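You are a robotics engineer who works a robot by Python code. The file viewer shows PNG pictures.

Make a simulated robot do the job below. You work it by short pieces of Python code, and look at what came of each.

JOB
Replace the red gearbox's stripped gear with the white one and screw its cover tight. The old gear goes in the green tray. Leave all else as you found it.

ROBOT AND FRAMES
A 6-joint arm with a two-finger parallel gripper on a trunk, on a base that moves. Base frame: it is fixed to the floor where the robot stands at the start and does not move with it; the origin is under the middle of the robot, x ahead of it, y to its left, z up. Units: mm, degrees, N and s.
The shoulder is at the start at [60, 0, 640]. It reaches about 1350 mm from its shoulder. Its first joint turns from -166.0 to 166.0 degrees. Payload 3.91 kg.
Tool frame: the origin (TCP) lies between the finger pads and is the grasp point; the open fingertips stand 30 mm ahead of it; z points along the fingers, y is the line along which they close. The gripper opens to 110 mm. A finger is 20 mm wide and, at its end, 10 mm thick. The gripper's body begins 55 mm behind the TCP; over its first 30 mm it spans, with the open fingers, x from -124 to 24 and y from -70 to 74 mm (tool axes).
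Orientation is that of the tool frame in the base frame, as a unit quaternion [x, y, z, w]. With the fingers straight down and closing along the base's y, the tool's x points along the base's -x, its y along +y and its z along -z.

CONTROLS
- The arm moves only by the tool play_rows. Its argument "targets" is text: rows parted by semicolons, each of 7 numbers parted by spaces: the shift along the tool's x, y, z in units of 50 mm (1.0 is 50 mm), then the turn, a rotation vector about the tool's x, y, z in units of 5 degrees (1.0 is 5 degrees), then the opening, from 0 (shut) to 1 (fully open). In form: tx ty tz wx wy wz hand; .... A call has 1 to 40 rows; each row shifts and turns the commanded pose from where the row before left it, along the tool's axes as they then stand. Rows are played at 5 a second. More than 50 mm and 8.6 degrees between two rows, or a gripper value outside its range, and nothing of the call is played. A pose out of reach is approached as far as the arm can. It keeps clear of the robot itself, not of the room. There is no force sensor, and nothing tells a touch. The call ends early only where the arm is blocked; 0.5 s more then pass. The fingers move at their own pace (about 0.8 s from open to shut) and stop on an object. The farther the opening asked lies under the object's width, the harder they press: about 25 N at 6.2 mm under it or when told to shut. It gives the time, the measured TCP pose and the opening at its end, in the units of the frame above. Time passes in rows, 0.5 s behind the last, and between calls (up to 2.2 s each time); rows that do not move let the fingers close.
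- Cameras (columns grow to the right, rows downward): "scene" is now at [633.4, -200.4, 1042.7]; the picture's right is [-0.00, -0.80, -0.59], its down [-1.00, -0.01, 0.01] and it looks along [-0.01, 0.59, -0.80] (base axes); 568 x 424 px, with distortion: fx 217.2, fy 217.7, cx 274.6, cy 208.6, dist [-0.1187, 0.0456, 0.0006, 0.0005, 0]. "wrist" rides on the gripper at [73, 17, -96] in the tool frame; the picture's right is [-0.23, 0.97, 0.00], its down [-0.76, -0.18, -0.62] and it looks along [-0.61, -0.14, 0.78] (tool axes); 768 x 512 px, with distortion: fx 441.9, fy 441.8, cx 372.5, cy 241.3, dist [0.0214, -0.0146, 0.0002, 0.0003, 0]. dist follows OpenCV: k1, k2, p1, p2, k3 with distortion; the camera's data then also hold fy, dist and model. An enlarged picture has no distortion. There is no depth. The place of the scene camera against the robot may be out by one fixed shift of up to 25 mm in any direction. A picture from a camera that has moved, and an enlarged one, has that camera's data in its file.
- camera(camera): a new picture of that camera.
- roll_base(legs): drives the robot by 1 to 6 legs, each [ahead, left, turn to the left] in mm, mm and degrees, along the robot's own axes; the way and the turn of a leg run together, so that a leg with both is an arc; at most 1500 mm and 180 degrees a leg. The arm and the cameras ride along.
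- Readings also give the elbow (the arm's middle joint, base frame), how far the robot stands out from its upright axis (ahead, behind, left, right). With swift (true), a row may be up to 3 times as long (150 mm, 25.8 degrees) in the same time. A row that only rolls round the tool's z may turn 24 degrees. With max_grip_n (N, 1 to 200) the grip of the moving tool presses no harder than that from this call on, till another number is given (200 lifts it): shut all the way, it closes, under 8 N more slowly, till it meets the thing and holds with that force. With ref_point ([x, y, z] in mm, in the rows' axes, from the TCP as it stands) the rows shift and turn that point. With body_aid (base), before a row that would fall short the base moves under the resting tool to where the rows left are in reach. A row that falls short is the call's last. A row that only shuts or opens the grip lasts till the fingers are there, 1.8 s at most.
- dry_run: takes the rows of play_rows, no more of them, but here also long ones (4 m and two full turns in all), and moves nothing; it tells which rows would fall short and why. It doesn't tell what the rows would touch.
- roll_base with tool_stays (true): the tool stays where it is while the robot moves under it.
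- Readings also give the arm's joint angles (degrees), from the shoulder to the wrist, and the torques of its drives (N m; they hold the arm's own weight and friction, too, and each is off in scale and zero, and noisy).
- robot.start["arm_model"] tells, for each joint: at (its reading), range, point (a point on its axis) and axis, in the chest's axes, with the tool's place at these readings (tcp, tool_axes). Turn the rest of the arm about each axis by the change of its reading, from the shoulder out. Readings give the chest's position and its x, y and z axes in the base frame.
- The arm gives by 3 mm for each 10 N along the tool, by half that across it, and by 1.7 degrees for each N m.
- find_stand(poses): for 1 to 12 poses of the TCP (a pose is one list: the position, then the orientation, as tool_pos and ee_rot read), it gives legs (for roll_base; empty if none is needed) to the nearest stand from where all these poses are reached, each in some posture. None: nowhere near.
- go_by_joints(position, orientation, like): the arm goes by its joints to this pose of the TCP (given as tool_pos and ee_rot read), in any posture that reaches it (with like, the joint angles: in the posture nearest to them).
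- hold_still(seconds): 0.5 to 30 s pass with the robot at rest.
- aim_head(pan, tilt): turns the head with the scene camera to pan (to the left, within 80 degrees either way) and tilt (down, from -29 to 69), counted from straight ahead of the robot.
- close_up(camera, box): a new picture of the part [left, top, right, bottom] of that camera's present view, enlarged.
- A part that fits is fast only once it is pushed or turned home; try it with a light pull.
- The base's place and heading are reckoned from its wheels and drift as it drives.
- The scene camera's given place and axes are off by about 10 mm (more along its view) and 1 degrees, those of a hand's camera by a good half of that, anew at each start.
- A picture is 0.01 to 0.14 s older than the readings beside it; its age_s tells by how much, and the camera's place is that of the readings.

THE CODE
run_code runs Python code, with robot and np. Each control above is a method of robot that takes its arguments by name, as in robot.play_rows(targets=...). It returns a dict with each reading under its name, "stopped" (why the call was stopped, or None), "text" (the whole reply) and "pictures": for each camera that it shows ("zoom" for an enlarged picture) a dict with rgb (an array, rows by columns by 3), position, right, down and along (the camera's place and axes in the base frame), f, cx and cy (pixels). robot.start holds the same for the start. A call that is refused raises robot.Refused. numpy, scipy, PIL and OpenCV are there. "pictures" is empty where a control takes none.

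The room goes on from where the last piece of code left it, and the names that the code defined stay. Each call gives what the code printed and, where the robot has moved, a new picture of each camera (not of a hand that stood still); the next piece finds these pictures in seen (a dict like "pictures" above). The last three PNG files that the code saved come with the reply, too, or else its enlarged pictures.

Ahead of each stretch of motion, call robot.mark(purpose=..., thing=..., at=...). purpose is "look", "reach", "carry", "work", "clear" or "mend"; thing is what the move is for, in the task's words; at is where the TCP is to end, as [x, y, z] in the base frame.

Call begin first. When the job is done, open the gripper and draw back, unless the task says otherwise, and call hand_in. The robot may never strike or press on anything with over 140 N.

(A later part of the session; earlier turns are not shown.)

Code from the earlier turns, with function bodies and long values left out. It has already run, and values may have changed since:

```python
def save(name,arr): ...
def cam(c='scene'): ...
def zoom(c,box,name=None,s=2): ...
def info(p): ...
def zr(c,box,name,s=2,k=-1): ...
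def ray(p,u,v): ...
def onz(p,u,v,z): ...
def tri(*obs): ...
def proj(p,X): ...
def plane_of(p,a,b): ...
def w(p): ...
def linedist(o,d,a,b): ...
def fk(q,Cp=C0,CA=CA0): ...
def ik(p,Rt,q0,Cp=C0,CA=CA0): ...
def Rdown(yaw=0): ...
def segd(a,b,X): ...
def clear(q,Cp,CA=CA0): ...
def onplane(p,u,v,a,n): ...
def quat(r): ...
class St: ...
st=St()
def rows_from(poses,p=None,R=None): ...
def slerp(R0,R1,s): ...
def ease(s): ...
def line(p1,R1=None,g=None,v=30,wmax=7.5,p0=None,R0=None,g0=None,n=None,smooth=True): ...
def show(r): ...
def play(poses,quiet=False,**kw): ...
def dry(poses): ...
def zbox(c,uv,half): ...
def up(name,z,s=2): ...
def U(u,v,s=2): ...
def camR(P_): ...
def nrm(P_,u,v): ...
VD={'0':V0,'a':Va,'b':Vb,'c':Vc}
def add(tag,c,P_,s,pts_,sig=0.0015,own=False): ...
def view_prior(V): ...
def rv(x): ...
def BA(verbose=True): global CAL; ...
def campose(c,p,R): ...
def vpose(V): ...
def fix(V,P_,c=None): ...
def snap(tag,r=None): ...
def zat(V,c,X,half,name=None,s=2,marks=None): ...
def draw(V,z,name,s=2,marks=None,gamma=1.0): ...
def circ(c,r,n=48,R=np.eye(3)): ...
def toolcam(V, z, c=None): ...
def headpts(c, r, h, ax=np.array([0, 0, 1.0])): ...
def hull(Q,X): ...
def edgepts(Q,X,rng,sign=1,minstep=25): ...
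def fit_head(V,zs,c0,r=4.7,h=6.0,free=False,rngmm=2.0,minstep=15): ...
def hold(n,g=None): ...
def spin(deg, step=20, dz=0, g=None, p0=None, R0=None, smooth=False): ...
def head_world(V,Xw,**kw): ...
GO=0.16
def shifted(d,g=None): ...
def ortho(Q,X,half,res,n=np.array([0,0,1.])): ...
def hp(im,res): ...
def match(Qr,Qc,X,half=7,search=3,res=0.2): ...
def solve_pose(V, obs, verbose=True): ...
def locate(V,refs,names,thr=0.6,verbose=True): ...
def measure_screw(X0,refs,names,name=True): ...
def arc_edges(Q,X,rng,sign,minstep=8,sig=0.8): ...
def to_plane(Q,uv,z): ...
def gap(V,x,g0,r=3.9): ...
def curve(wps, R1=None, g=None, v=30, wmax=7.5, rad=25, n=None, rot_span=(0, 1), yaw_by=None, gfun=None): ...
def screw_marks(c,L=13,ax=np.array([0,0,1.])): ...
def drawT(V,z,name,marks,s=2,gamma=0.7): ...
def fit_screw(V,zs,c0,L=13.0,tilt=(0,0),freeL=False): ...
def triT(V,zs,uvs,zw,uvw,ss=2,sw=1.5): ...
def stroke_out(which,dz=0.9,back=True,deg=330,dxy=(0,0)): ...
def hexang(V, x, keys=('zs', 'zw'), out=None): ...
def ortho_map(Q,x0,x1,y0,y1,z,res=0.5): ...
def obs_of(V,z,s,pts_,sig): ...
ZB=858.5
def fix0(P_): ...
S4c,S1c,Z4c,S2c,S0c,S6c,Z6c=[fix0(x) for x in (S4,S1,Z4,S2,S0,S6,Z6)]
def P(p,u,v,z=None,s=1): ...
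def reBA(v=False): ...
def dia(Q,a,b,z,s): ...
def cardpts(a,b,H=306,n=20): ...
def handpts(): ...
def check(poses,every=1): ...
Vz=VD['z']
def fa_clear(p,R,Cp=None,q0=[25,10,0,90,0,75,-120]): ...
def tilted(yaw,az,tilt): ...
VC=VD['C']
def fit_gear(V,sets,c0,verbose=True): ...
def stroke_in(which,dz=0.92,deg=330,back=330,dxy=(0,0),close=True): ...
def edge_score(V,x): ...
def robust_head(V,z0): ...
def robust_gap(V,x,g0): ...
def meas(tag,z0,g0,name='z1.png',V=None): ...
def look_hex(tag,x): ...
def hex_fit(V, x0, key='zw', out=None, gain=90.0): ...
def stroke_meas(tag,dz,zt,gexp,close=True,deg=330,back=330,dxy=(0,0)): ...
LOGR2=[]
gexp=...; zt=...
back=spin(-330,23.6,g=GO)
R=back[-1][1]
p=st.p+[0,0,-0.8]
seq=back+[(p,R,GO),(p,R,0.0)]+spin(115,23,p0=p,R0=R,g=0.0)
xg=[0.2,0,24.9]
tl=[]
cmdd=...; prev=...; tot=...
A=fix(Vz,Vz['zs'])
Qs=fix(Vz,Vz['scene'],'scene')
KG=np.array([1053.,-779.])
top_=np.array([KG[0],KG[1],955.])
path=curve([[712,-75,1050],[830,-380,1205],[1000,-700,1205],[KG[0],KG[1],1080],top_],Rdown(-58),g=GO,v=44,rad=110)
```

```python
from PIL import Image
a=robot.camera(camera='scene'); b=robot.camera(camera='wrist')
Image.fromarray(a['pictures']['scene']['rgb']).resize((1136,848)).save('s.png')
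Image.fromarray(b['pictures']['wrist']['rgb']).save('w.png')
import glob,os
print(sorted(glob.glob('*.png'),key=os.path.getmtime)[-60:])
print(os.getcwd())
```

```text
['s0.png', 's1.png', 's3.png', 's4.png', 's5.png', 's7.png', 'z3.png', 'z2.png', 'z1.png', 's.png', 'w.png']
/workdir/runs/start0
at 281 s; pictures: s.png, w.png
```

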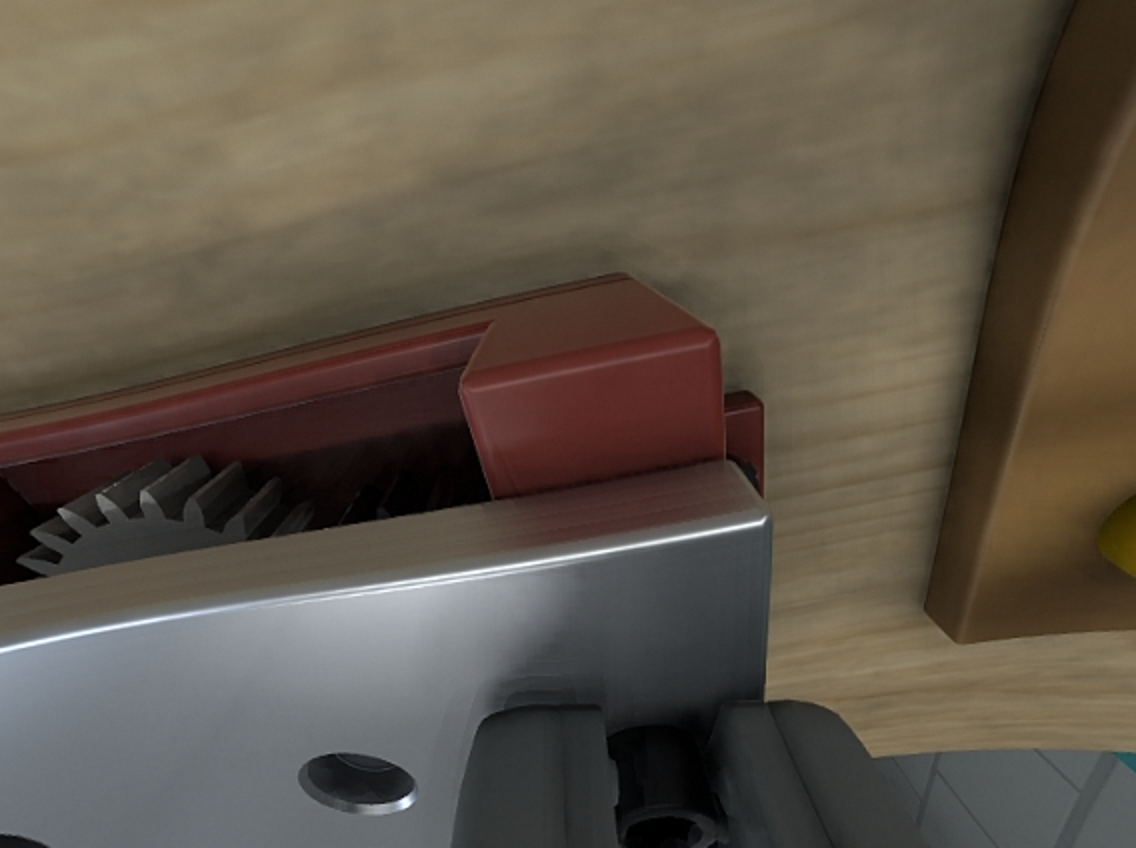

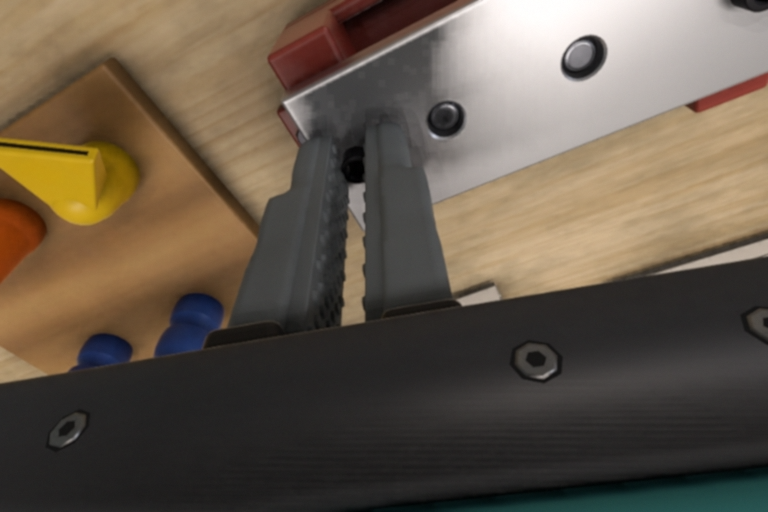

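```python
for k,V in VD.items():
    print(k, list(V.keys()), np.round(vpose(V)[0],0) if True else '')
```

```text
0 ['tag', 'p', 'R', 'w', 'wrist', 'scene'] [ 532. -283. 1018.]
a ['tag', 'p', 'R', 'w', 'q', 'scene', 'wrist', 'cp', 'cR', 'zs', 'zw'] [ 705.  -89. 1051.]
b ['tag', 'p', 'R', 'w', 'q', 'scene', 'wrist', 'cp', 'cR', 'zs', 'zsf', 'zw'] [ 703.  -84. 1051.]
c ['tag', 'p', 'R', 'w', 'q', 'scene', 'wrist', 'cp', 'cR', 'zs', 'zsf', 'zw'] [708. -74. 998.]
d ['tag', 'p', 'R', 'w', 'q', 'scene', 'wrist', 'cp', 'cR', 'zs', 'zw'] [709. -72. 950.]
e ['tag', 'p', 'R', 'w', 'q', 'scene', 'wrist', 'cp', 'cR', 'zs', 'zw'] [711. -72. 937.]
f ['tag', 'p', 'R', 'w', 'q', 'scene', 'wrist', 'cp', 'cR', 'zs', 'zw'] [711. -71. 938.]
g ['tag', 'p', 'R', 'w', 'q', 'scene', 'wrist', 'cp', 'cR', 'zw', 'zs', 'zw2', 'zs2'] [710. -71. 938.]
h ['tag', 'p', 'R', 'w', 'q', 'scene', 'wrist', 'cp', 'cR', 'zs', 'zw'] [711. -71. 937.]
i ['tag', 'p', 'R', 'w', 'q', 'scene', 'wrist', 'cp', 'cR', 'zs', 'zw'] [710. -72. 939.]
m1 ['tag', 'p', 'R', 'w', 'q', 'scene', 'wrist', 'cp', 'cR', 'zs', 'zw'] [710. -72. 939.]
m2 ['tag', 'p', 'R', 'w', 'q', 'scene', 'wrist', 'cp', 'cR', 'zs', 'zw'] [710. -71. 939.]
j ['tag', 'p', 'R', 'w', 'q', 'scene', 'wrist', 'cp', 'cR', 'zs', 'zw'] [711. -72. 955.]
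k ['tag', 'p', 'R', 'w', 'q', 'scene', 'wrist', 'cp', 'cR', 'zs', 'zw'] [795. 122. 929.]
l ['tag', 'p', 'R', 'w', 'q', 'scene', 'wrist', 'cp', 'cR', 'zs'] [796. 122. 909.]
n ['tag', 'p', 'R', 'w', 'q', 'scene', 'wrist', 'cp', 'cR', 'zs', 'zw'] [701.  35. 949.]
o ['tag', 'p', 'R', 'w', 'q', 'scene', 'wrist', 'cp', 'cR', 'zs', 'zw'] [702.  34. 937.]
p ['tag', 'p', 'R', 'w', 'q', 'scene', 'wrist', 'cp', 'cR', 'zs', 'zw'] [700.  34. 940.]
q ['tag', 'p', 'R', 'w', 'q', 'scene', 'wrist', 'cp', 'cR', 'zs', 'zw', 'zw2'] [701.  35. 955.]
r ['tag', 'p', 'R', 'w', 'q', 'scene', 'wrist', 'cp', 'cR', 'zs', 'zw'] [795. 159. 929.]
s ['tag', 'p', 'R', 'w', 'q', 'scene', 'wrist', 'cp', 'cR', 'zs'] [794. 156. 910.]
t ['tag', 'p', 'R', 'w', 'q', 'scene', 'wrist', 'cp', 'cR', 'zw'] [706. -18. 928.]
u ['tag', 'p', 'R', 'w', 'q', 'scene', 'wrist', 'cp', 'cR', 'zw'] [707. -18. 945.]
v ['tag', 'p', 'R', 'w', 'q', 'scene', 'wrist', 'cp', 'cR'] [792.  30. 898.]
w ['tag', 'p', 'R', 'w', 'q', 'scene', 'wrist', 'cp', 'cR', 'zs', 'zw'] [706.  -4. 966.]
x ['tag', 'p', 'R', 'w', 'q', 'scene', 'wrist', 'cp', 'cR', 'zw'] [706.  -3. 919.]
y ['tag', 'p', 'R', 'w', 'q', 'scene', 'wrist', 'cp', 'cR', 'zw', 'zs'] [705.  -3. 969.]
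z ['tag', 'p', 'R', 'w', 'q', 'scene', 'wrist', 'cp', 'cR', 'zs', 'zs2', 'zw'] [ 944. -652. 1211.]
A ['tag', 'p', 'R', 'w', 'q', 'scene', 'wrist', 'cp', 'cR'] [ 942. -664.  942.]
B ['tag', 'p', 'R', 'w', 'q', 'scene', 'wrist', 'cp', 'cR'] [ 942. -665.  915.]
C ['tag', 'p', 'R', 'w', 'q', 'scene', 'wrist', 'cp', 'cR', 'zs', 'zw'] [1064. -688.  942.]
D ['tag', 'p', 'R', 'w', 'q', 'scene', 'wrist', 'cp', 'cR', 'zs', 'zw'] [1064. -691.  949.]
E ['tag', 'p', 'R', 'w', 'q', 'scene', 'wrist', 'cp', 'cR', 'zs', 'zw'] [705.  -2. 962.]
F ['tag', 'p', 'R', 'w', 'q', 'scene', 'wrist', 'cp', 'cR', 'zw', 'zs', 'zw2'] [705.  -5. 934.]
G ['tag', 'p', 'R', 'w', 'q', 'scene', 'wrist', 'cp', 'cR', 'zs', 'zw2'] [705.  -5. 932.]
H ['tag', 'p', 'R', 'w', 'q', 'scene', 'wrist', 'cp', 'cR', 'zs', 'zw2'] [705.  -5. 927.]
I ['tag', 'p', 'R', 'w', 'q', 'scene', 'wrist', 'cp', 'cR', 'zw2'] [705.  -4. 916.]
J ['tag', 'p', 'R', 'w', 'q', 'scene', 'wrist', 'cp', 'cR', 'zs', 'zw'] [715.  -1. 965.]
K ['tag', 'p', 'R', 'w', 'q', 'scene', 'wrist', 'cp', 'cR', 'zw'] [790.  31. 890.]
L ['tag', 'p', 'R', 'w', 'q', 'scene', 'wrist', 'cp', 'cR', 'zw', 'zw2', 'zs'] [706. -18. 937.]
M ['tag', 'p', 'R', 'w', 'q', 'scene', 'wrist', 'cp', 'cR', 'zw'] [707. -19. 929.]
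N ['tag', 'p', 'R', 'w', 'q', 'scene', 'wrist', 'cp', 'cR'] [706. -18. 928.]
O ['tag', 'p', 'R', 'w', 'q', 'scene', 'wrist', 'cp', 'cR', 'zs', 'zw'] [796. 157. 920.]
P ['tag', 'p', 'R', 'w', 'q', 'scene', 'wrist', 'cp', 'cR', 'zs', 'zw'] [702.  34. 957.]
Q ['tag', 'p', 'R', 'w', 'q', 'scene', 'wrist', 'cp', 'cR', 'zs', 'zw'] [701.  34. 942.]
R ['tag', 'p', 'R', 'w', 'q', 'scene', 'wrist', 'cp', 'cR', 'zs', 'zw', 'x', 'tile'] [700.  35. 938.]
S0 ['tag', 'p', 'R', 'w', 'q', 'scene', 'wrist', 'cp', 'cR', 'zs', 'zw', 'x', 'tile'] [701.  35. 938.]
S1 ['tag', 'p', 'R', 'w', 'q', 'scene', 'wrist', 'cp', 'cR', 'zs', 'zw', 'x', 'tile'] [701.  33. 937.]
S2 ['tag', 'p', 'R', 'w', 'q', 'scene', 'wrist', 'cp', 'cR', 'zs', 'zw', 'x', 'tile'] [701.  34. 938.]
T0 ['tag', 'p', 'R', 'w', 'q', 'scene', 'wrist', 'cp', 'cR', 'zw'] [703.  35. 937.]
T1 ['tag', 'p', 'R', 'w', 'q', 'scene', 'wrist', 'cp', 'cR', 'zw'] [702.  34. 938.]
T2 ['tag', 'p', 'R', 'w', 'q', 'scene', 'wrist', 'cp', 'cR', 'zw'] [702.  34. 937.]
T3 ['tag', 'p', 'R', 'w', 'q', 'scene', 'wrist', 'cp', 'cR', 'zw'] [702.  35. 937.]
U ['tag', 'p', 'R', 'w', 'q', 'scene', 'wrist', 'cp', 'cR', 'zs', 'zw'] [797. 123. 921.]
V ['tag', 'p', 'R', 'w', 'q', 'scene', 'wrist', 'cp', 'cR', 'zs', 'zw'] [710. -72. 957.]
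W ['tag', 'p', 'R', 'w', 'q', 'scene', 'wrist', 'cp', 'cR', 'zs', 'zw'] [709. -71. 939.]
X0 ['tag', 'p', 'R', 'w', 'q', 'scene', 'wrist', 'cp', 'cR', 'zs', 'zw', 'x', 'tile'] [710. -71. 938.]
X1 ['tag', 'p', 'R', 'w', 'q', 'scene', 'wrist', 'cp', 'cR', 'zs', 'zw', 'x', 'tile'] [710. -71. 939.]
X2 ['tag', 'p', 'R', 'w', 'q', 'scene', 'wrist', 'cp', 'cR', 'zs', 'zw', 'x', 'tile'] [710. -72. 937.]
X3 ['tag', 'p', 'R', 'w', 'q', 'scene', 'wrist', 'cp', 'cR', 'zs', 'zw', 'x', 'tile'] [710. -72. 937.]
Y0 ['tag', 'p', 'R', 'w', 'q', 'scene', 'wrist', 'cp', 'cR', 'zw'] [710. -71. 937.]
Y1 ['tag', 'p', 'R', 'w', 'q', 'scene', 'wrist', 'cp', 'cR', 'zw'] [712. -71. 936.]
Y2 ['tag', 'p', 'R', 'w', 'q', 'scene', 'wrist', 'cp', 'cR', 'zw'] [711. -71. 936.]
Y3 ['tag', 'p', 'R', 'w', 'q', 'scene', 'wrist', 'cp', 'cR', 'zw'] [710. -70. 937.]
at 281 s; pictures: none, as the robot has not moved
```

```python
def sv(p,name,s=1):
    im=Image.fromarray(p['rgb']); im=im.resize((int(im.width*s),int(im.height*s)),Image.LANCZOS); im.save(name)
sv(VD['z']['scene'],'a1.png',2); sv(VD['z']['zs'],'a2.png',1.5); sv(VD['0']['scene'],'a3.png',2)
```

```text
at 281 s; pictures: a1.png, a2.png, a3.png
```

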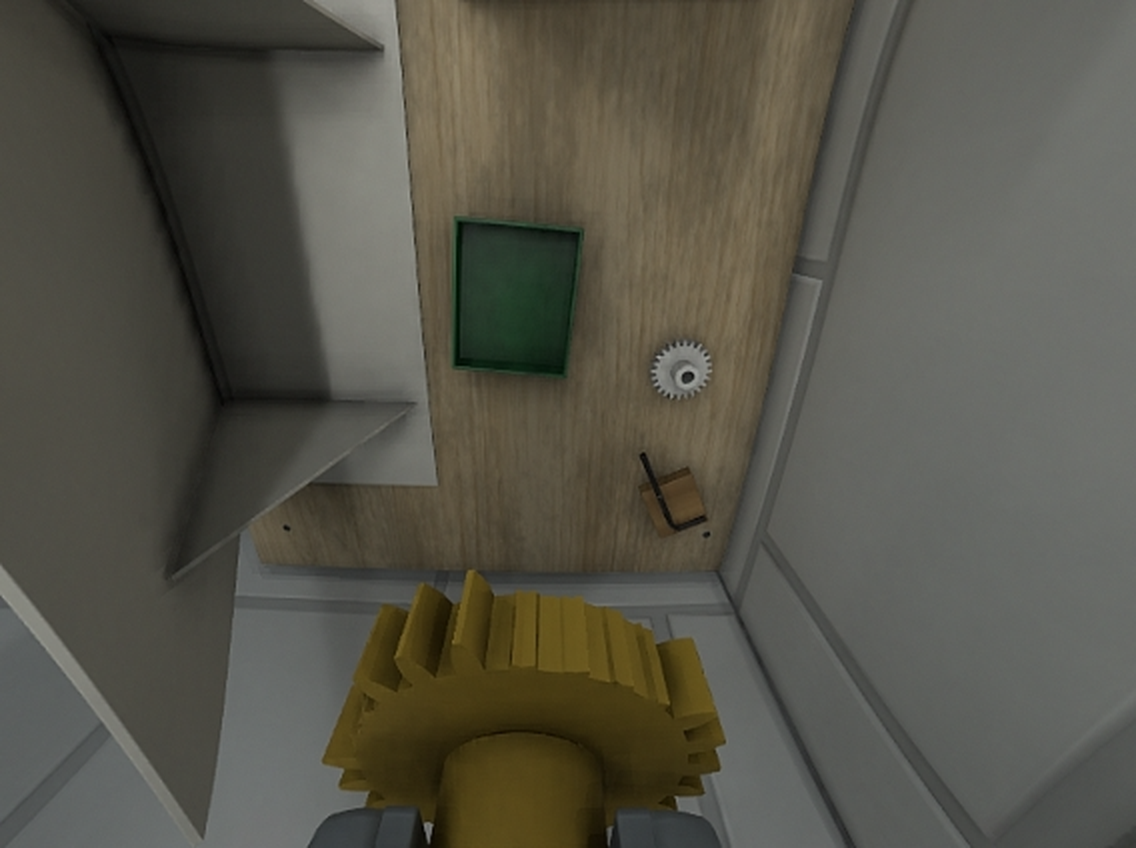

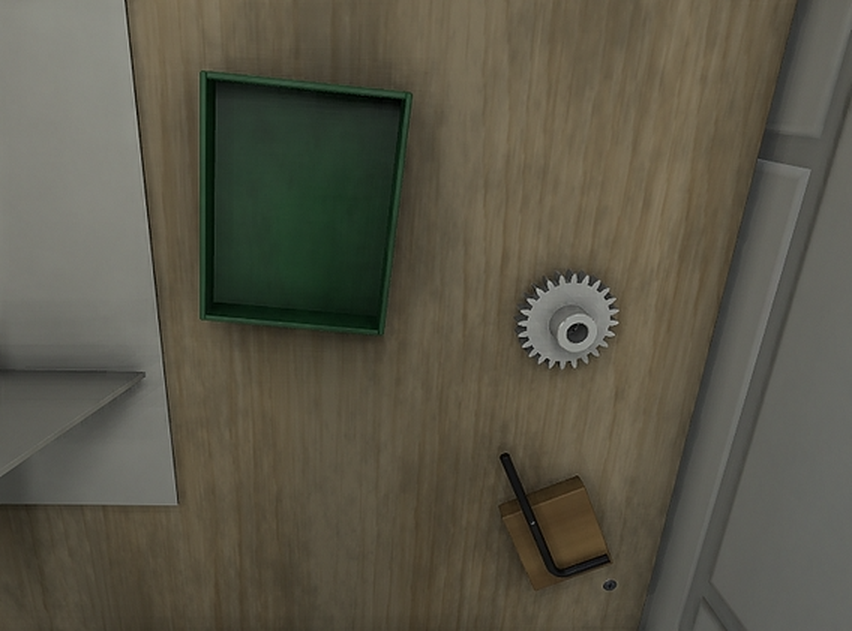

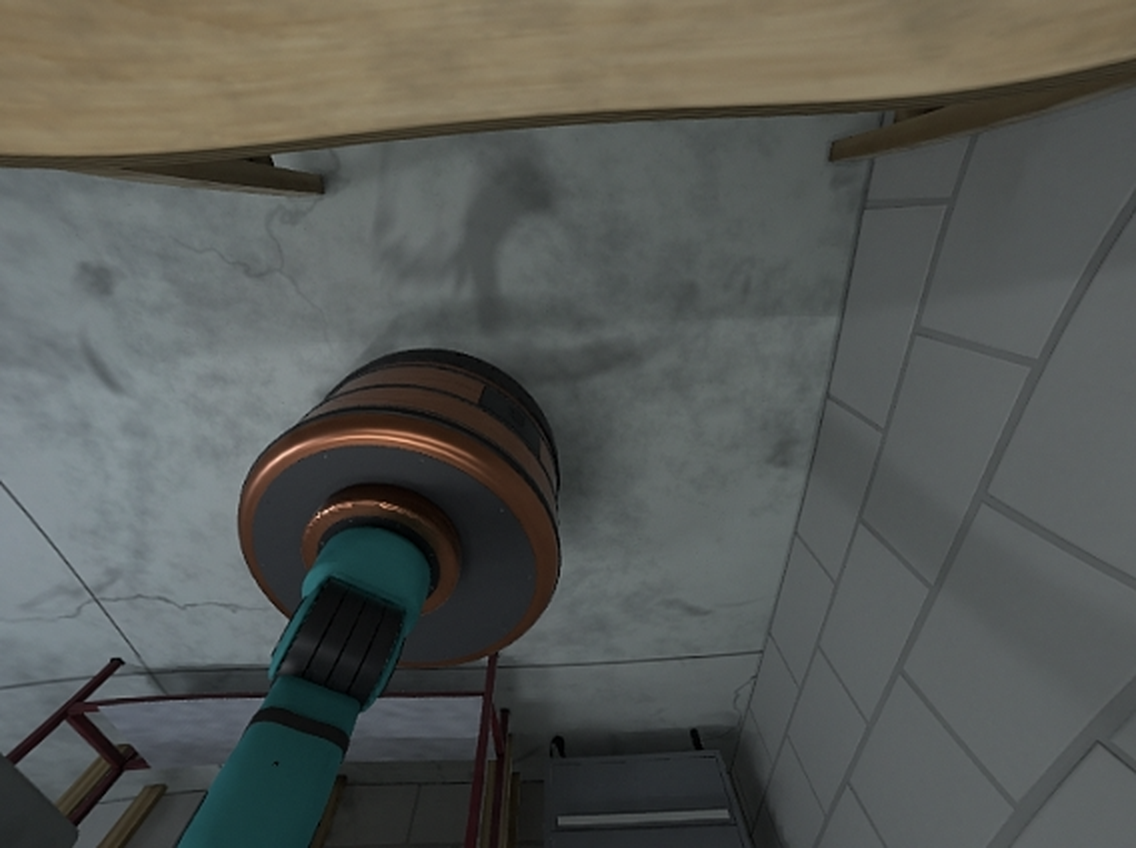

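```python
sv(VD['a']['scene'],'a1.png',2); sv(VD['b']['scene'],'a2.png',2); sv(VD['a']['wrist'],'a3.png',1.3)
print(robot.start['arm_model'])
```

```text
{'at': [30.9, -5.43, 0.0, 101.28, 0.04, 84.09, -30.9], 'range': [[-164.0, 164.0], [-84.0, 118.0], [0.0, 0.0], [2.0, 147.0], [-164.0, 164.0], [-115.0, 115.0], [-172.0, 172.0]], 'point': [[-1.1, 0.4, -149.3], [-1.5, 0.5, 0.7], [-16.4, 9.3, 177.7], [-11.6, 6.2, 595.2], [141.9, -85.6, 623.8], [459.6, -275.8, 586.8], [459.8, -275.8, 516.8]], 'axis': [[0.0023, -0.0008, -1.0], [0.5136, 0.858, 0.0005], [0.0, 0.0, 0.0], [0.5136, 0.858, 0.0005], [0.8538, -0.511, -0.0994], [0.5137, 0.858, 0.0011], [0.0037, -0.0009, -1.0]], 'slides': [False, False, False, False, False, False, False], 'tcp': [460.3, -276.0, 381.8], 'tool_axes': [[-1.0, 0.0001, -0.0037], [0.0001, 1.0, -0.0009], [0.0037, -0.0009, -1.0]]}
at 281 s; pictures: a1.png, a2.png, a3.png
```

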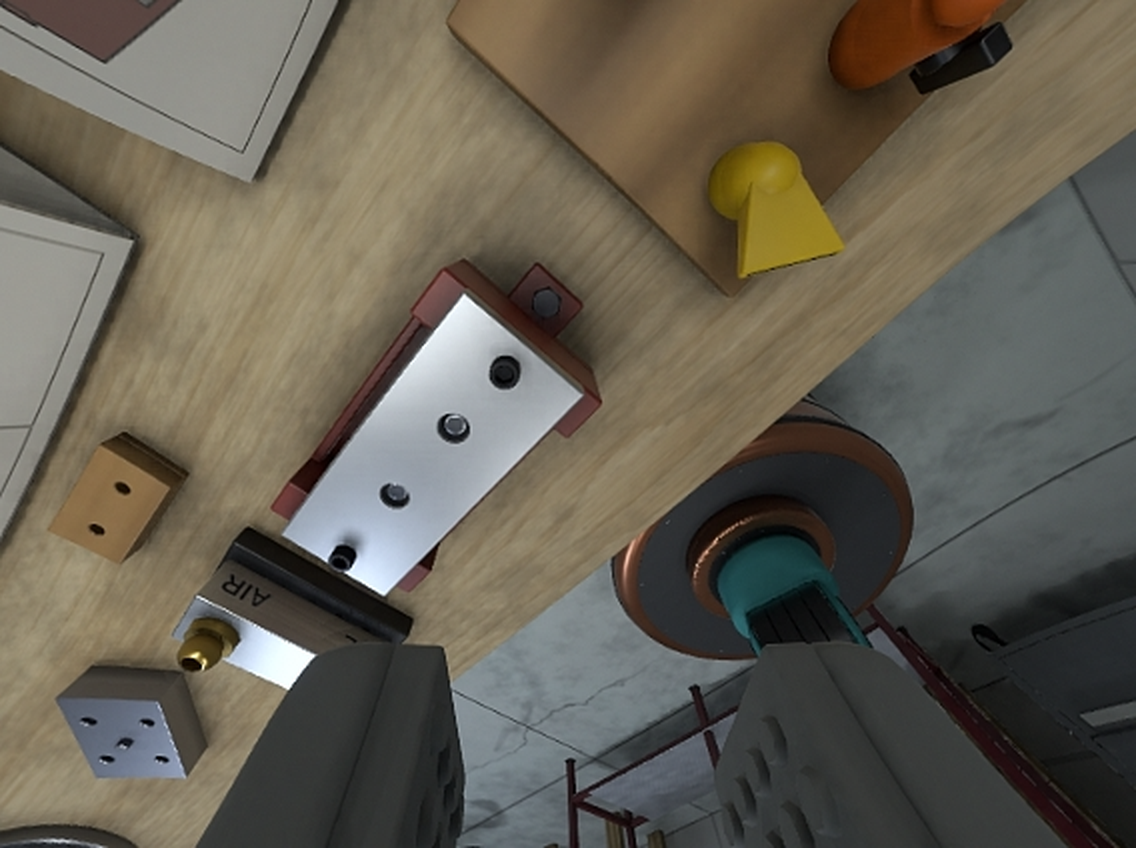

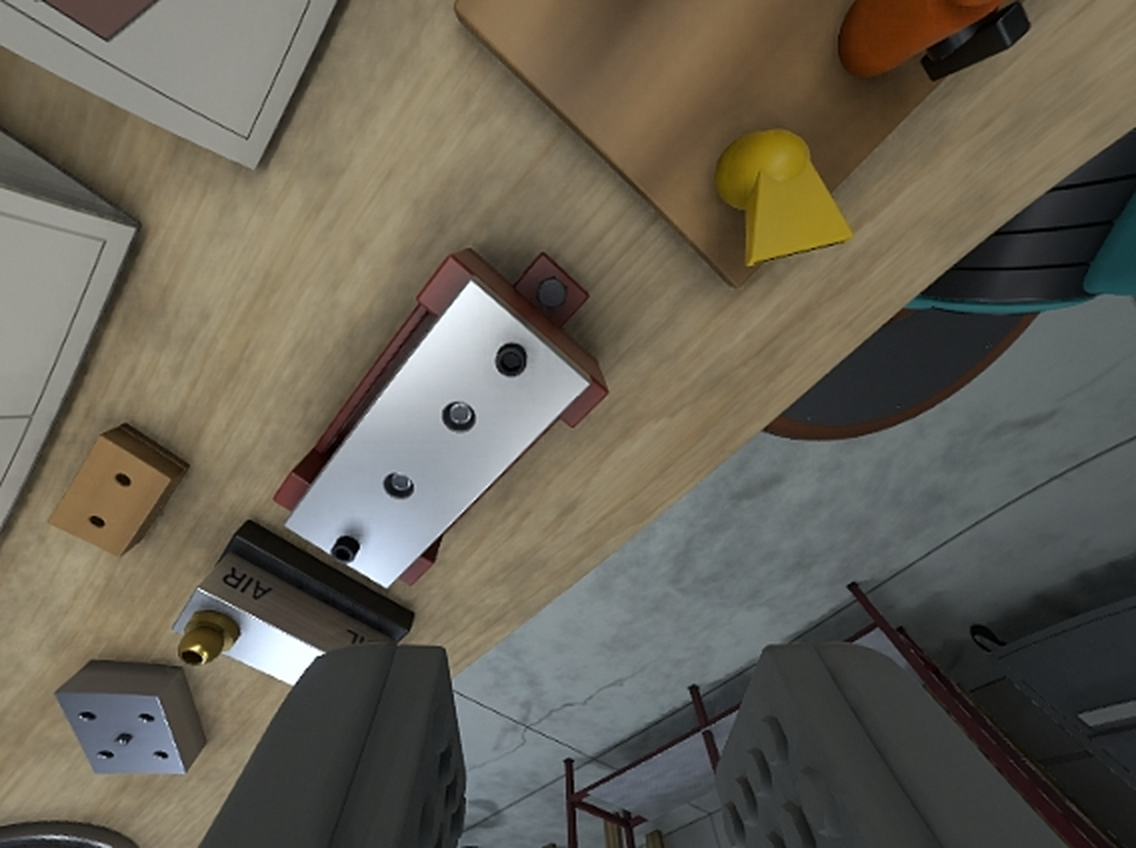

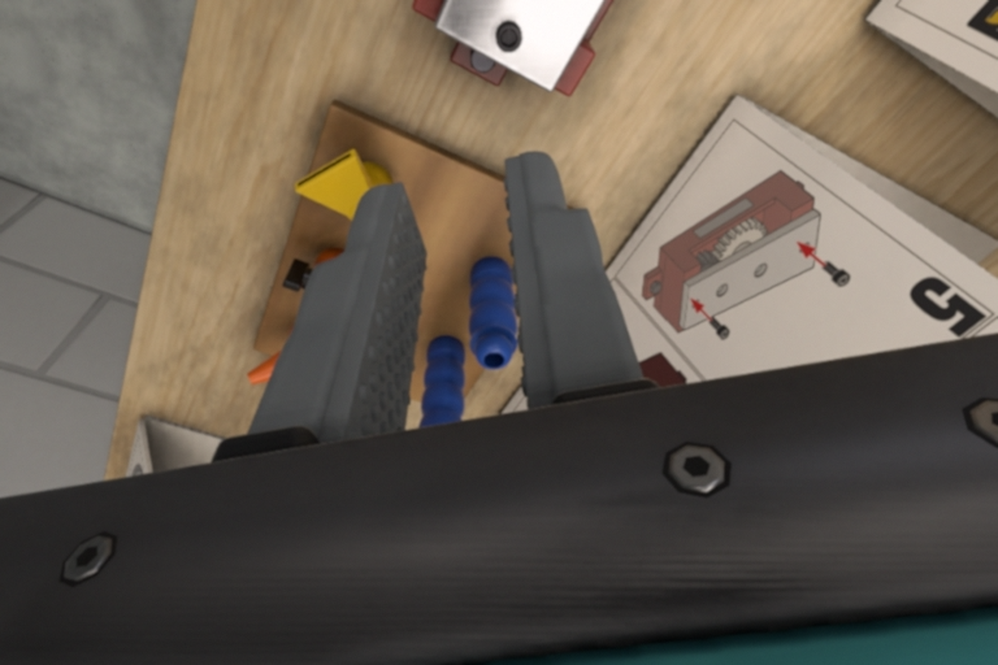

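```python
def sheet(keys,cam,name,cols=3,w=512):
    ims=[]
    for k in keys:
        im=Image.fromarray(VD[k][cam]['rgb']); ims.append(im.resize((w,int(im.height*w/im.width)),Image.LANCZOS))
    h=ims[0].height; rows=(len(ims)+cols-1)//cols
    S=Image.new('RGB',(cols*w,rows*h))
    for i,im in enumerate(ims): S.paste(im,((i%cols)*w,(i//cols)*h))
    S.save(name)
sheet(['0','b','c','k','r','v','y','z','J'],'wrist','a1.png')
sheet(['c','k','r','v','y','J','K','O','V'],'scene','a2.png')
```

```text
at 281 s; pictures: a1.png, a2.png
```

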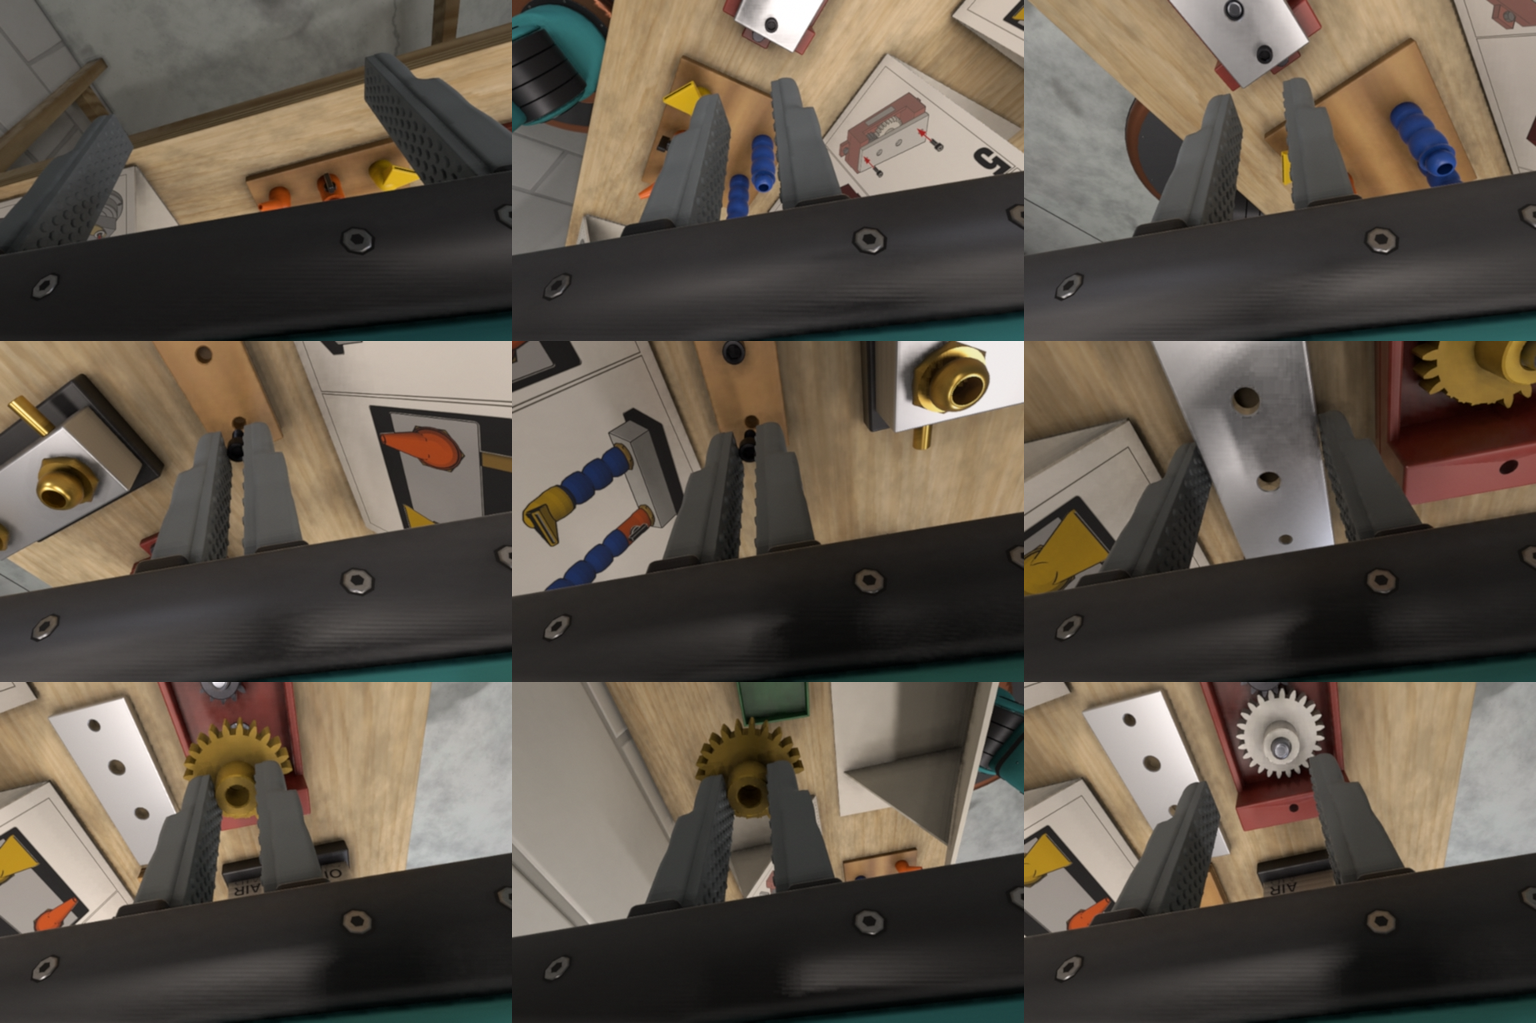

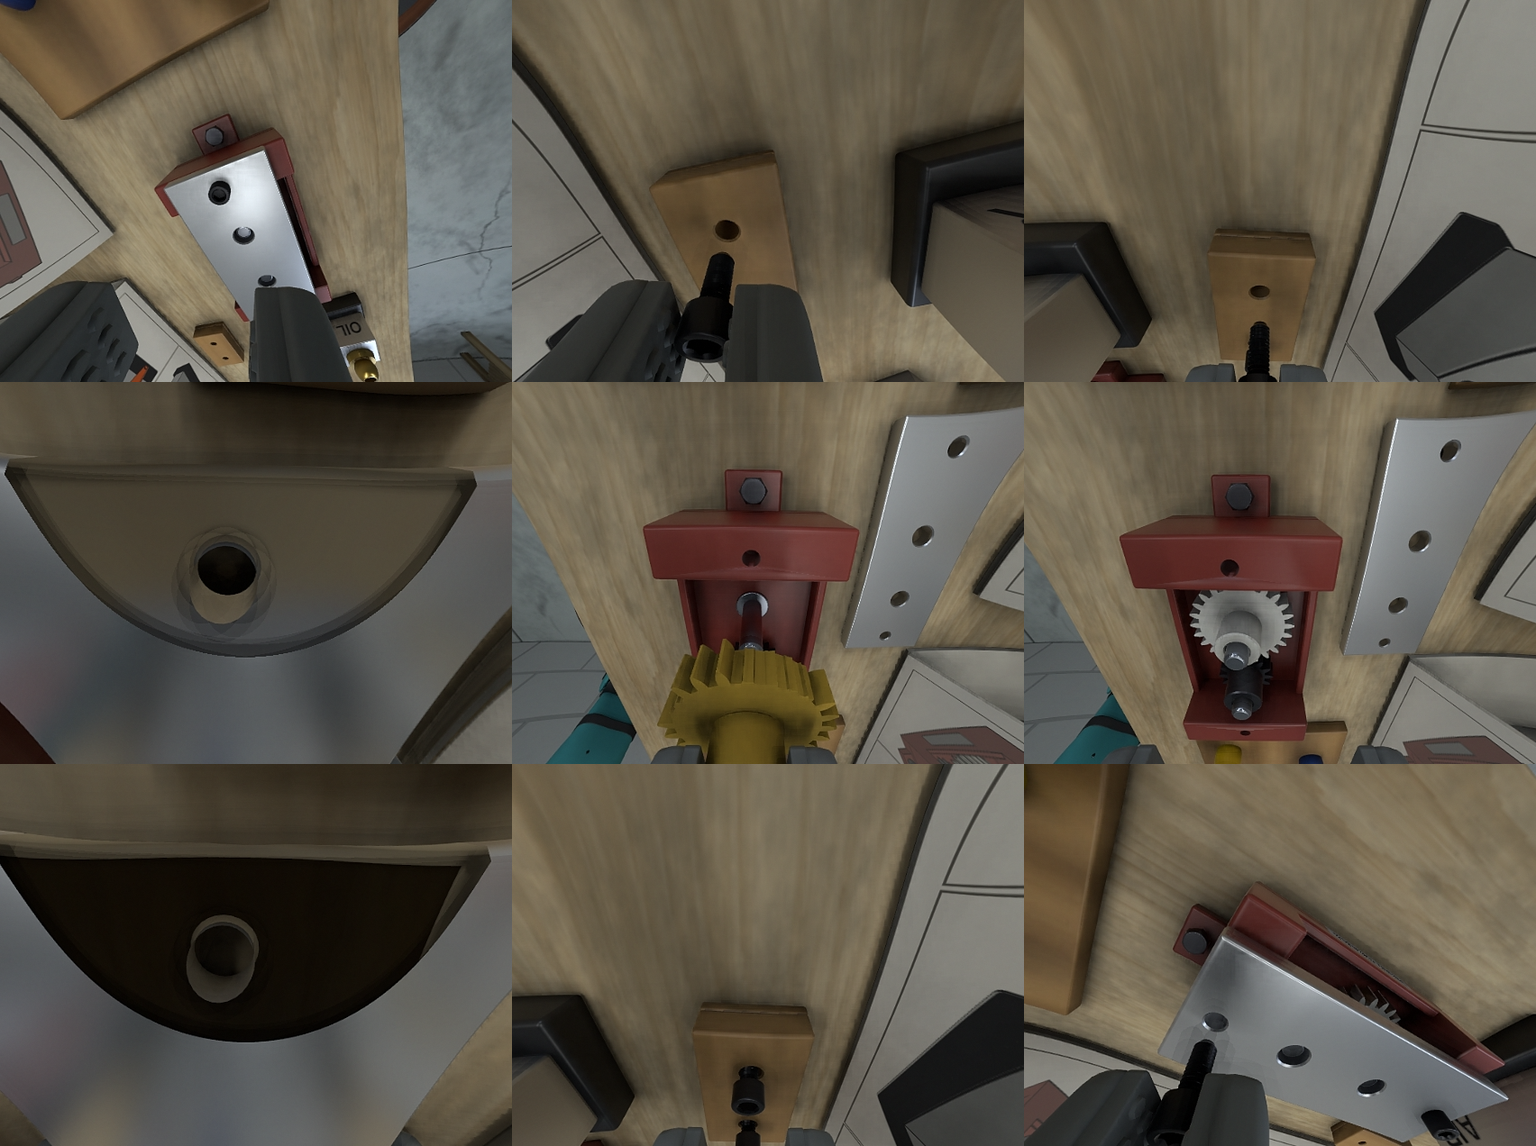

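```python
F0=np.array([827,-37,858.5]);F1=np.array([872,-458,858.5])
e=(F1-F0)/np.linalg.norm(F1-F0); nb=np.array([-e[1],e[0],0]); up=nb*132+np.array([0,0,266.])
def wproj(p,R,X):
    c=np.array([61,18,-90.]); r=np.array([-.23,.97,0]);d=np.array([-.76,-.18,-.62]);a=np.array([-.61,-.14,.78])
    x=R.T@(X-p)-c; return np.array([372.5+441.9*x@r/(x@a),241.3+441.8*x@d/(x@a)])
for p,yaw in [((750,-190,1130),-8),((765,-215,1160),-8),((790,-260,1180),-15),((800,-280,1190),-20),((810,-290,1195),0)]:
    p=np.array(p,float);R=Rdown(yaw)
    print(p,yaw)
    for h in (0,.5,1):
        print('  ',[tuple(np.round(wproj(p,R,F0+(F1-F0)*t+up*h)).astype(int).tolist()) for t in (0,.25,.5,.75,1)])
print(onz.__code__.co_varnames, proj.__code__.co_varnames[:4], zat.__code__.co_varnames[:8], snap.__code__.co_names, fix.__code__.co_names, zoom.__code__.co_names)
```

```text
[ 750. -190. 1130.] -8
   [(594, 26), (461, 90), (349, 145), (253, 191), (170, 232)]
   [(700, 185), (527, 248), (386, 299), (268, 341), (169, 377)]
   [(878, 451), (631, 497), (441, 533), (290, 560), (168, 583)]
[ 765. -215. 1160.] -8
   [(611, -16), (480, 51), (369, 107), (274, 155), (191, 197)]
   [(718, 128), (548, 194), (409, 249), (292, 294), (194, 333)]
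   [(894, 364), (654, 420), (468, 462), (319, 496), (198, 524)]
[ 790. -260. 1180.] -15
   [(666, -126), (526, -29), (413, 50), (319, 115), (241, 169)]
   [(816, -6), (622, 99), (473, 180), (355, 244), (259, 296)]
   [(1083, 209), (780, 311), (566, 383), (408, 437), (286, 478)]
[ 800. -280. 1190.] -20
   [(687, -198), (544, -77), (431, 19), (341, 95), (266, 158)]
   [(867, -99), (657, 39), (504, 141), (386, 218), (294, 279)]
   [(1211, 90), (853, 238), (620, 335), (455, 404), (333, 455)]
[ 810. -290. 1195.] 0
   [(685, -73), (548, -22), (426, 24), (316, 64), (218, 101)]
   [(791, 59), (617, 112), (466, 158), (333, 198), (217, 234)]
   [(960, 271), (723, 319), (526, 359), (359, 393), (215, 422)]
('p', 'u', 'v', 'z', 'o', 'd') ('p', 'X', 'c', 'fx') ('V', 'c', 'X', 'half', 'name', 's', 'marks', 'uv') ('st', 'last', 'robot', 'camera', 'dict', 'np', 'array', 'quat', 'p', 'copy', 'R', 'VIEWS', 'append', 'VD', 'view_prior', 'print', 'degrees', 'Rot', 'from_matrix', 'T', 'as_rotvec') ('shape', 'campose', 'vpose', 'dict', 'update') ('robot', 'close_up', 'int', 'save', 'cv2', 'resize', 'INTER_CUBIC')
at 281 s; pictures: none, as the robot has not moved
```

```python
robot.mark(purpose='clear',thing='cover screw',at=[775,-230,1165])
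play([(st.p,st.R,GO)],quiet=True)
pth=curve([np.array([712,-72,1040.]),np.array([775,-230,1165.])],Rdown(-10),GO,v=38,rad=45)
print(len(pth)); print(check(pth))
r=play(pth)
V=snap('k1')
sv(V['wrist'],'a1.png',1.5); sv(V['scene'],'a2.png',2)
```

```text
13
min clearance forearm, upper arm, hand [202.73 117.94  86.55] 
q min [-51.83 -18.73   0.    97.22   0.1   77.27  39.41] 
q max [-28.91 -14.61   0.   117.29   0.11 101.43  60.59]
None
t 285.4 pos [773.8, -230.6, 1162.5] err [-1.2 -0.6 -2.5] rot err [-0.23, 0.02, -0.1] w 17.2 q [-29.4, -19.0, 0.0, 97.7, -0.1, 101.3, 39.9] tq [1.04, -7.53, 0.54, -29.45, 0.0, -0.27, 0.25] stopped None
view k1 cam-based tool [ 772.98 -231.19 1160.8 ] minus cmd [-2.02 -1.19 -4.2 ] rot [-0.18  0.12 -0.08]
at 285 s; pictures: scene, wrist, a1.png, a2.png
```

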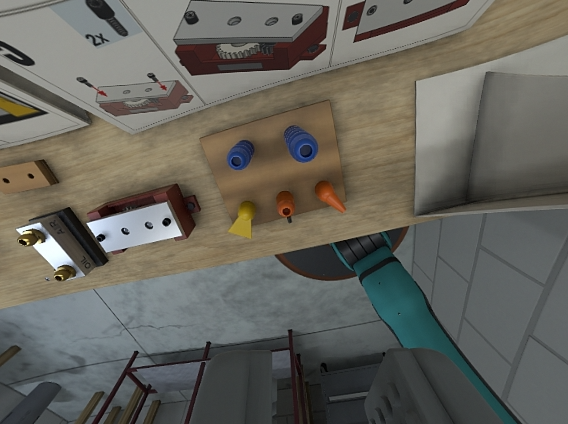

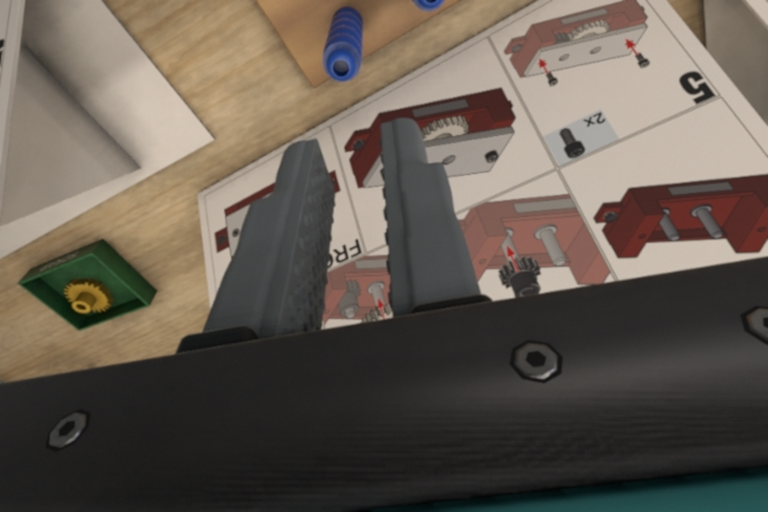

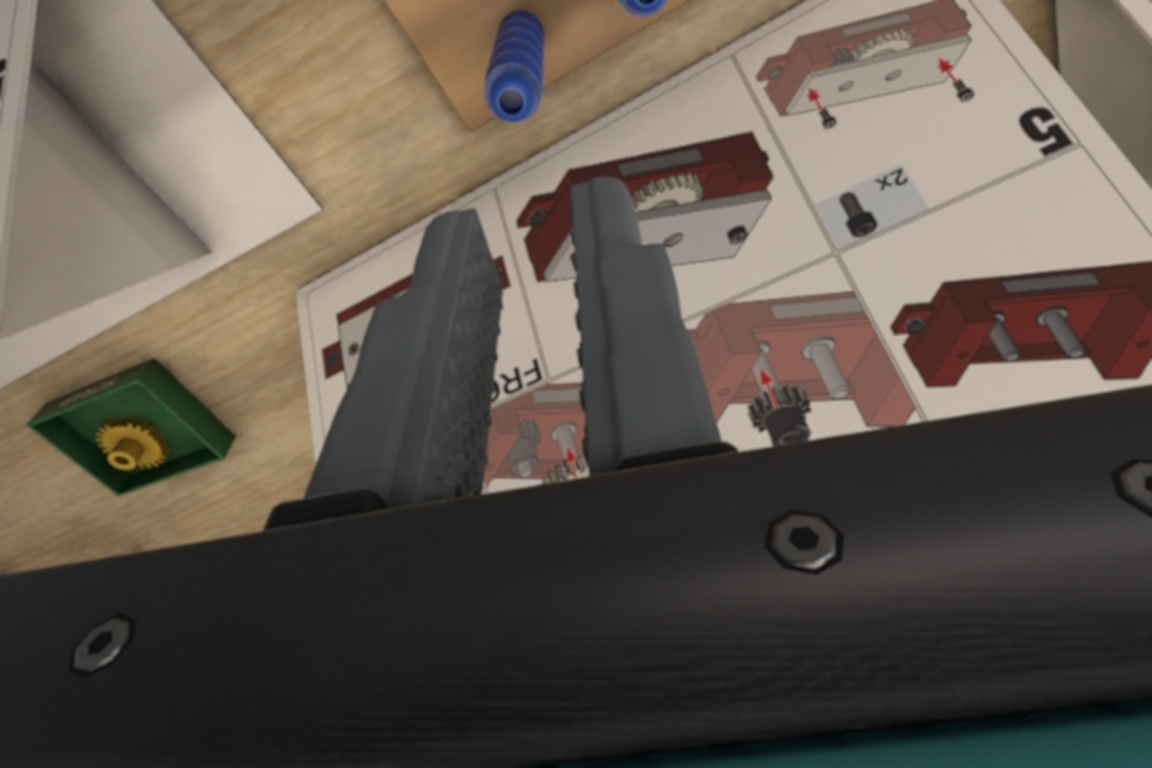

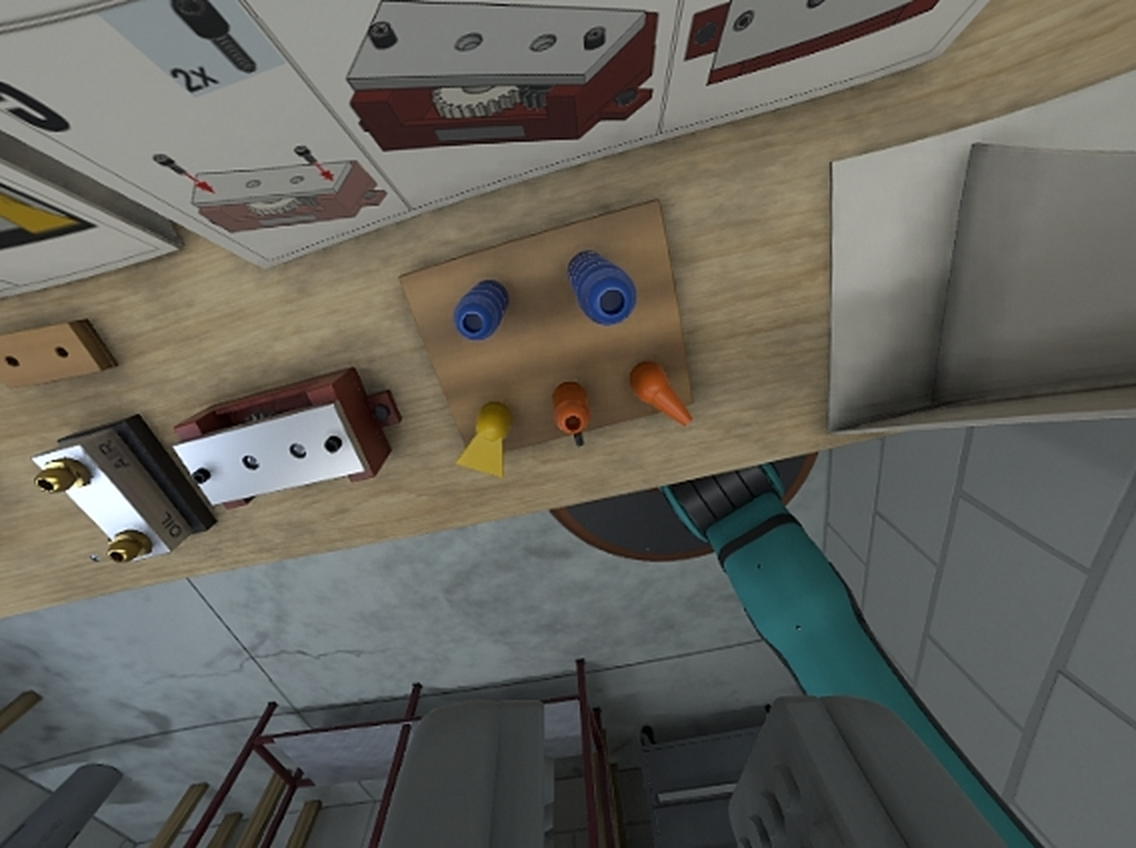

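```python
V=VD['k1']
S=fix(V,V['scene'],'scene')
def oz(u,v,z): return np.round(onz(S,u/2-.25,v/2-.25,z),1)
print('edge',oz(0,615,858.5),oz(190,578,858.5),oz(550,510,858.5),oz(810,452,858.5))
print('board',oz(402,277,870),oz(658,201,870),oz(692,402,870),oz(468,455,870))
print('screws',oz(333,443,911.8),oz(200,476,911.8))
print('cover',oz(334,404,905.6),oz(362,470,905.6),oz(212,504,905.6),oz(176,445,905.6))
print('manifold base',oz(137,415,866),oz(216,524,866))
print('manifold top',oz(55,451,900),oz(160,553,900),oz(33,457,900))
print(st.last['stands out'],st.last['tool_pos'])
z=zat(V,'scene',np.array([695,60,890.]),70,'a1.png',2)
```

```text
edge [559.4 364.3 858.5] [571.3 162.2 858.5] [ 600.9 -196.9  858.5] [ 620.1 -412.4  858.5]
board [ 800.9 -133.8  870. ] [ 819.3 -297.1  870. ] [ 684.9 -312.7  870. ] [ 668.7 -145.7  870. ]
screws [713.  -73.6 911.8] [703.5  31.9 911.8]
cover [736.6 -80.5 905.6] [687.5 -82.  905.6] [676.7  42.  905.6] [726.4  43.3 905.6]
manifold base [741.2 104.7 866. ] [633.6  93.  866. ]
manifold top [734.  138.4 900. ] [635.  117.4 900. ] [732.  155.6 900. ]
[508.0, 305.0, 305.0, 305.0] [773.8, -230.6, 1162.5]
at 285 s; pictures: a1.png
```

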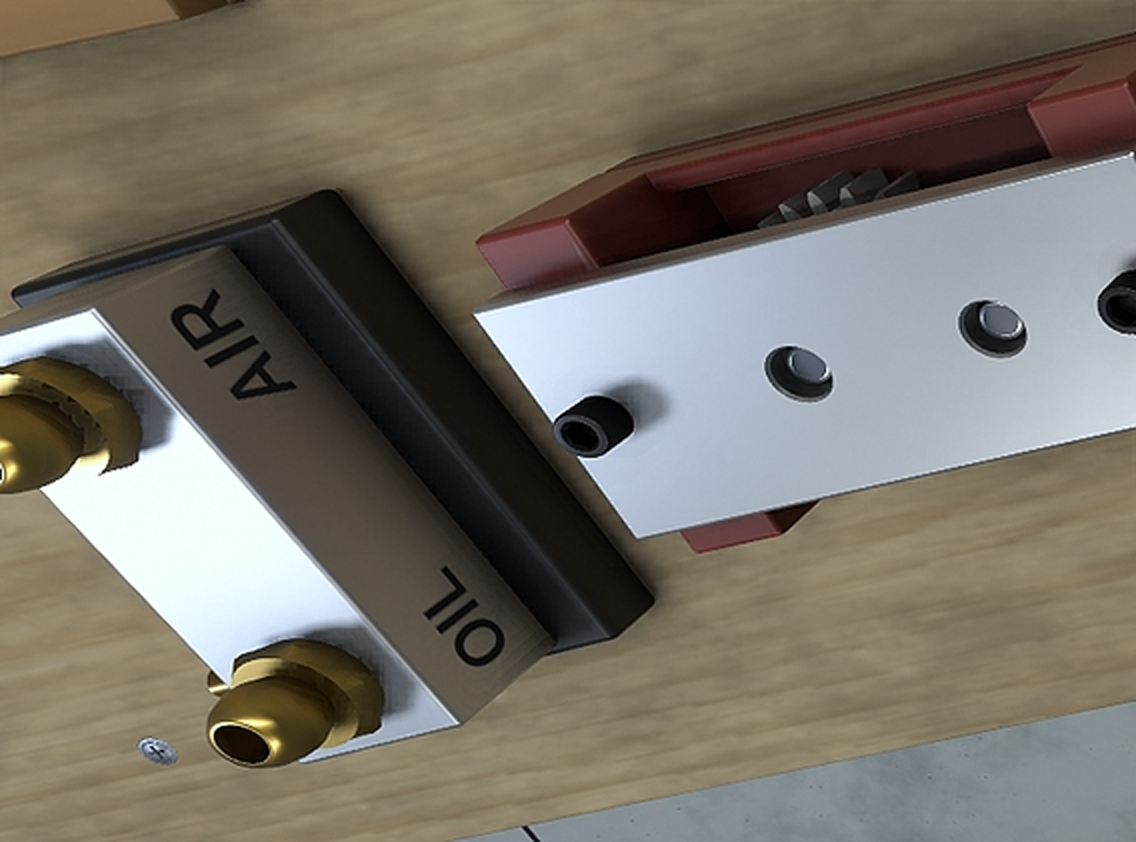

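```python
from scipy.spatial.transform import Rotation as Rot
def Rx(d): return Rot.from_euler('x',d,degrees=True).as_matrix()
def Rz(d): return Rot.from_euler('z',d,degrees=True).as_matrix()
RK=Rdown(-58)@Rx(-3)
KG=np.array([1053,-779,874.])
hov=KG-RK[:,2]*80
pth=curve([np.array([850,-400,1210.]),np.array([1010,-715,1210.]),np.array([1046,-783,1090.]),hov],RK,GO,v=40,rad=50,rot_span=(0,0.7))
print(len(pth),hov); check(pth)
for zz in (955,915,896,892):
    print(zz, fa_clear(KG-RK[:,2]*(zz-874),RK), fa_clear(KG+[0,0,zz-874],Rdown(-58)))
print(dry(pth))
```

```text
31 [1049.45 -781.22  953.89]
min clearance forearm, upper arm, hand [39.57 53.02 51.64] 
q min [-28.53 -18.74   0.    69.26   0.16  78.1   25.72] 
q max [ 32.38  10.78   0.    97.18   2.82 104.23  41.22]
955 (np.float64(85.5), 257, 123, array([32., 11.,  0., 90.,  3., 78., 26.])) (np.float64(87.0), 272, 120, array([31., 11.,  0., 89.,  0., 80., 27.]))
915 (np.float64(65.4), 262, 121, array([32., 11.,  0., 93.,  3., 74., 26.])) (np.float64(67.4), 273, 118, array([31., 12.,  0., 92.,  0., 76., 27.]))
896 (np.float64(56.2), 267, 119, array([32., 12.,  0., 95.,  3., 72., 26.])) (np.float64(58.4), 276, 117, array([31., 12.,  0., 94.,  0., 74., 27.]))
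892 (np.float64(54.4), 268, 119, array([32., 12.,  0., 95.,  3., 72., 26.])) (np.float64(56.5), 277, 117, array([31., 12.,  0., 94.,  0., 73., 27.]))
every row is in reach
None
at 285 s; pictures: scene, wrist
```

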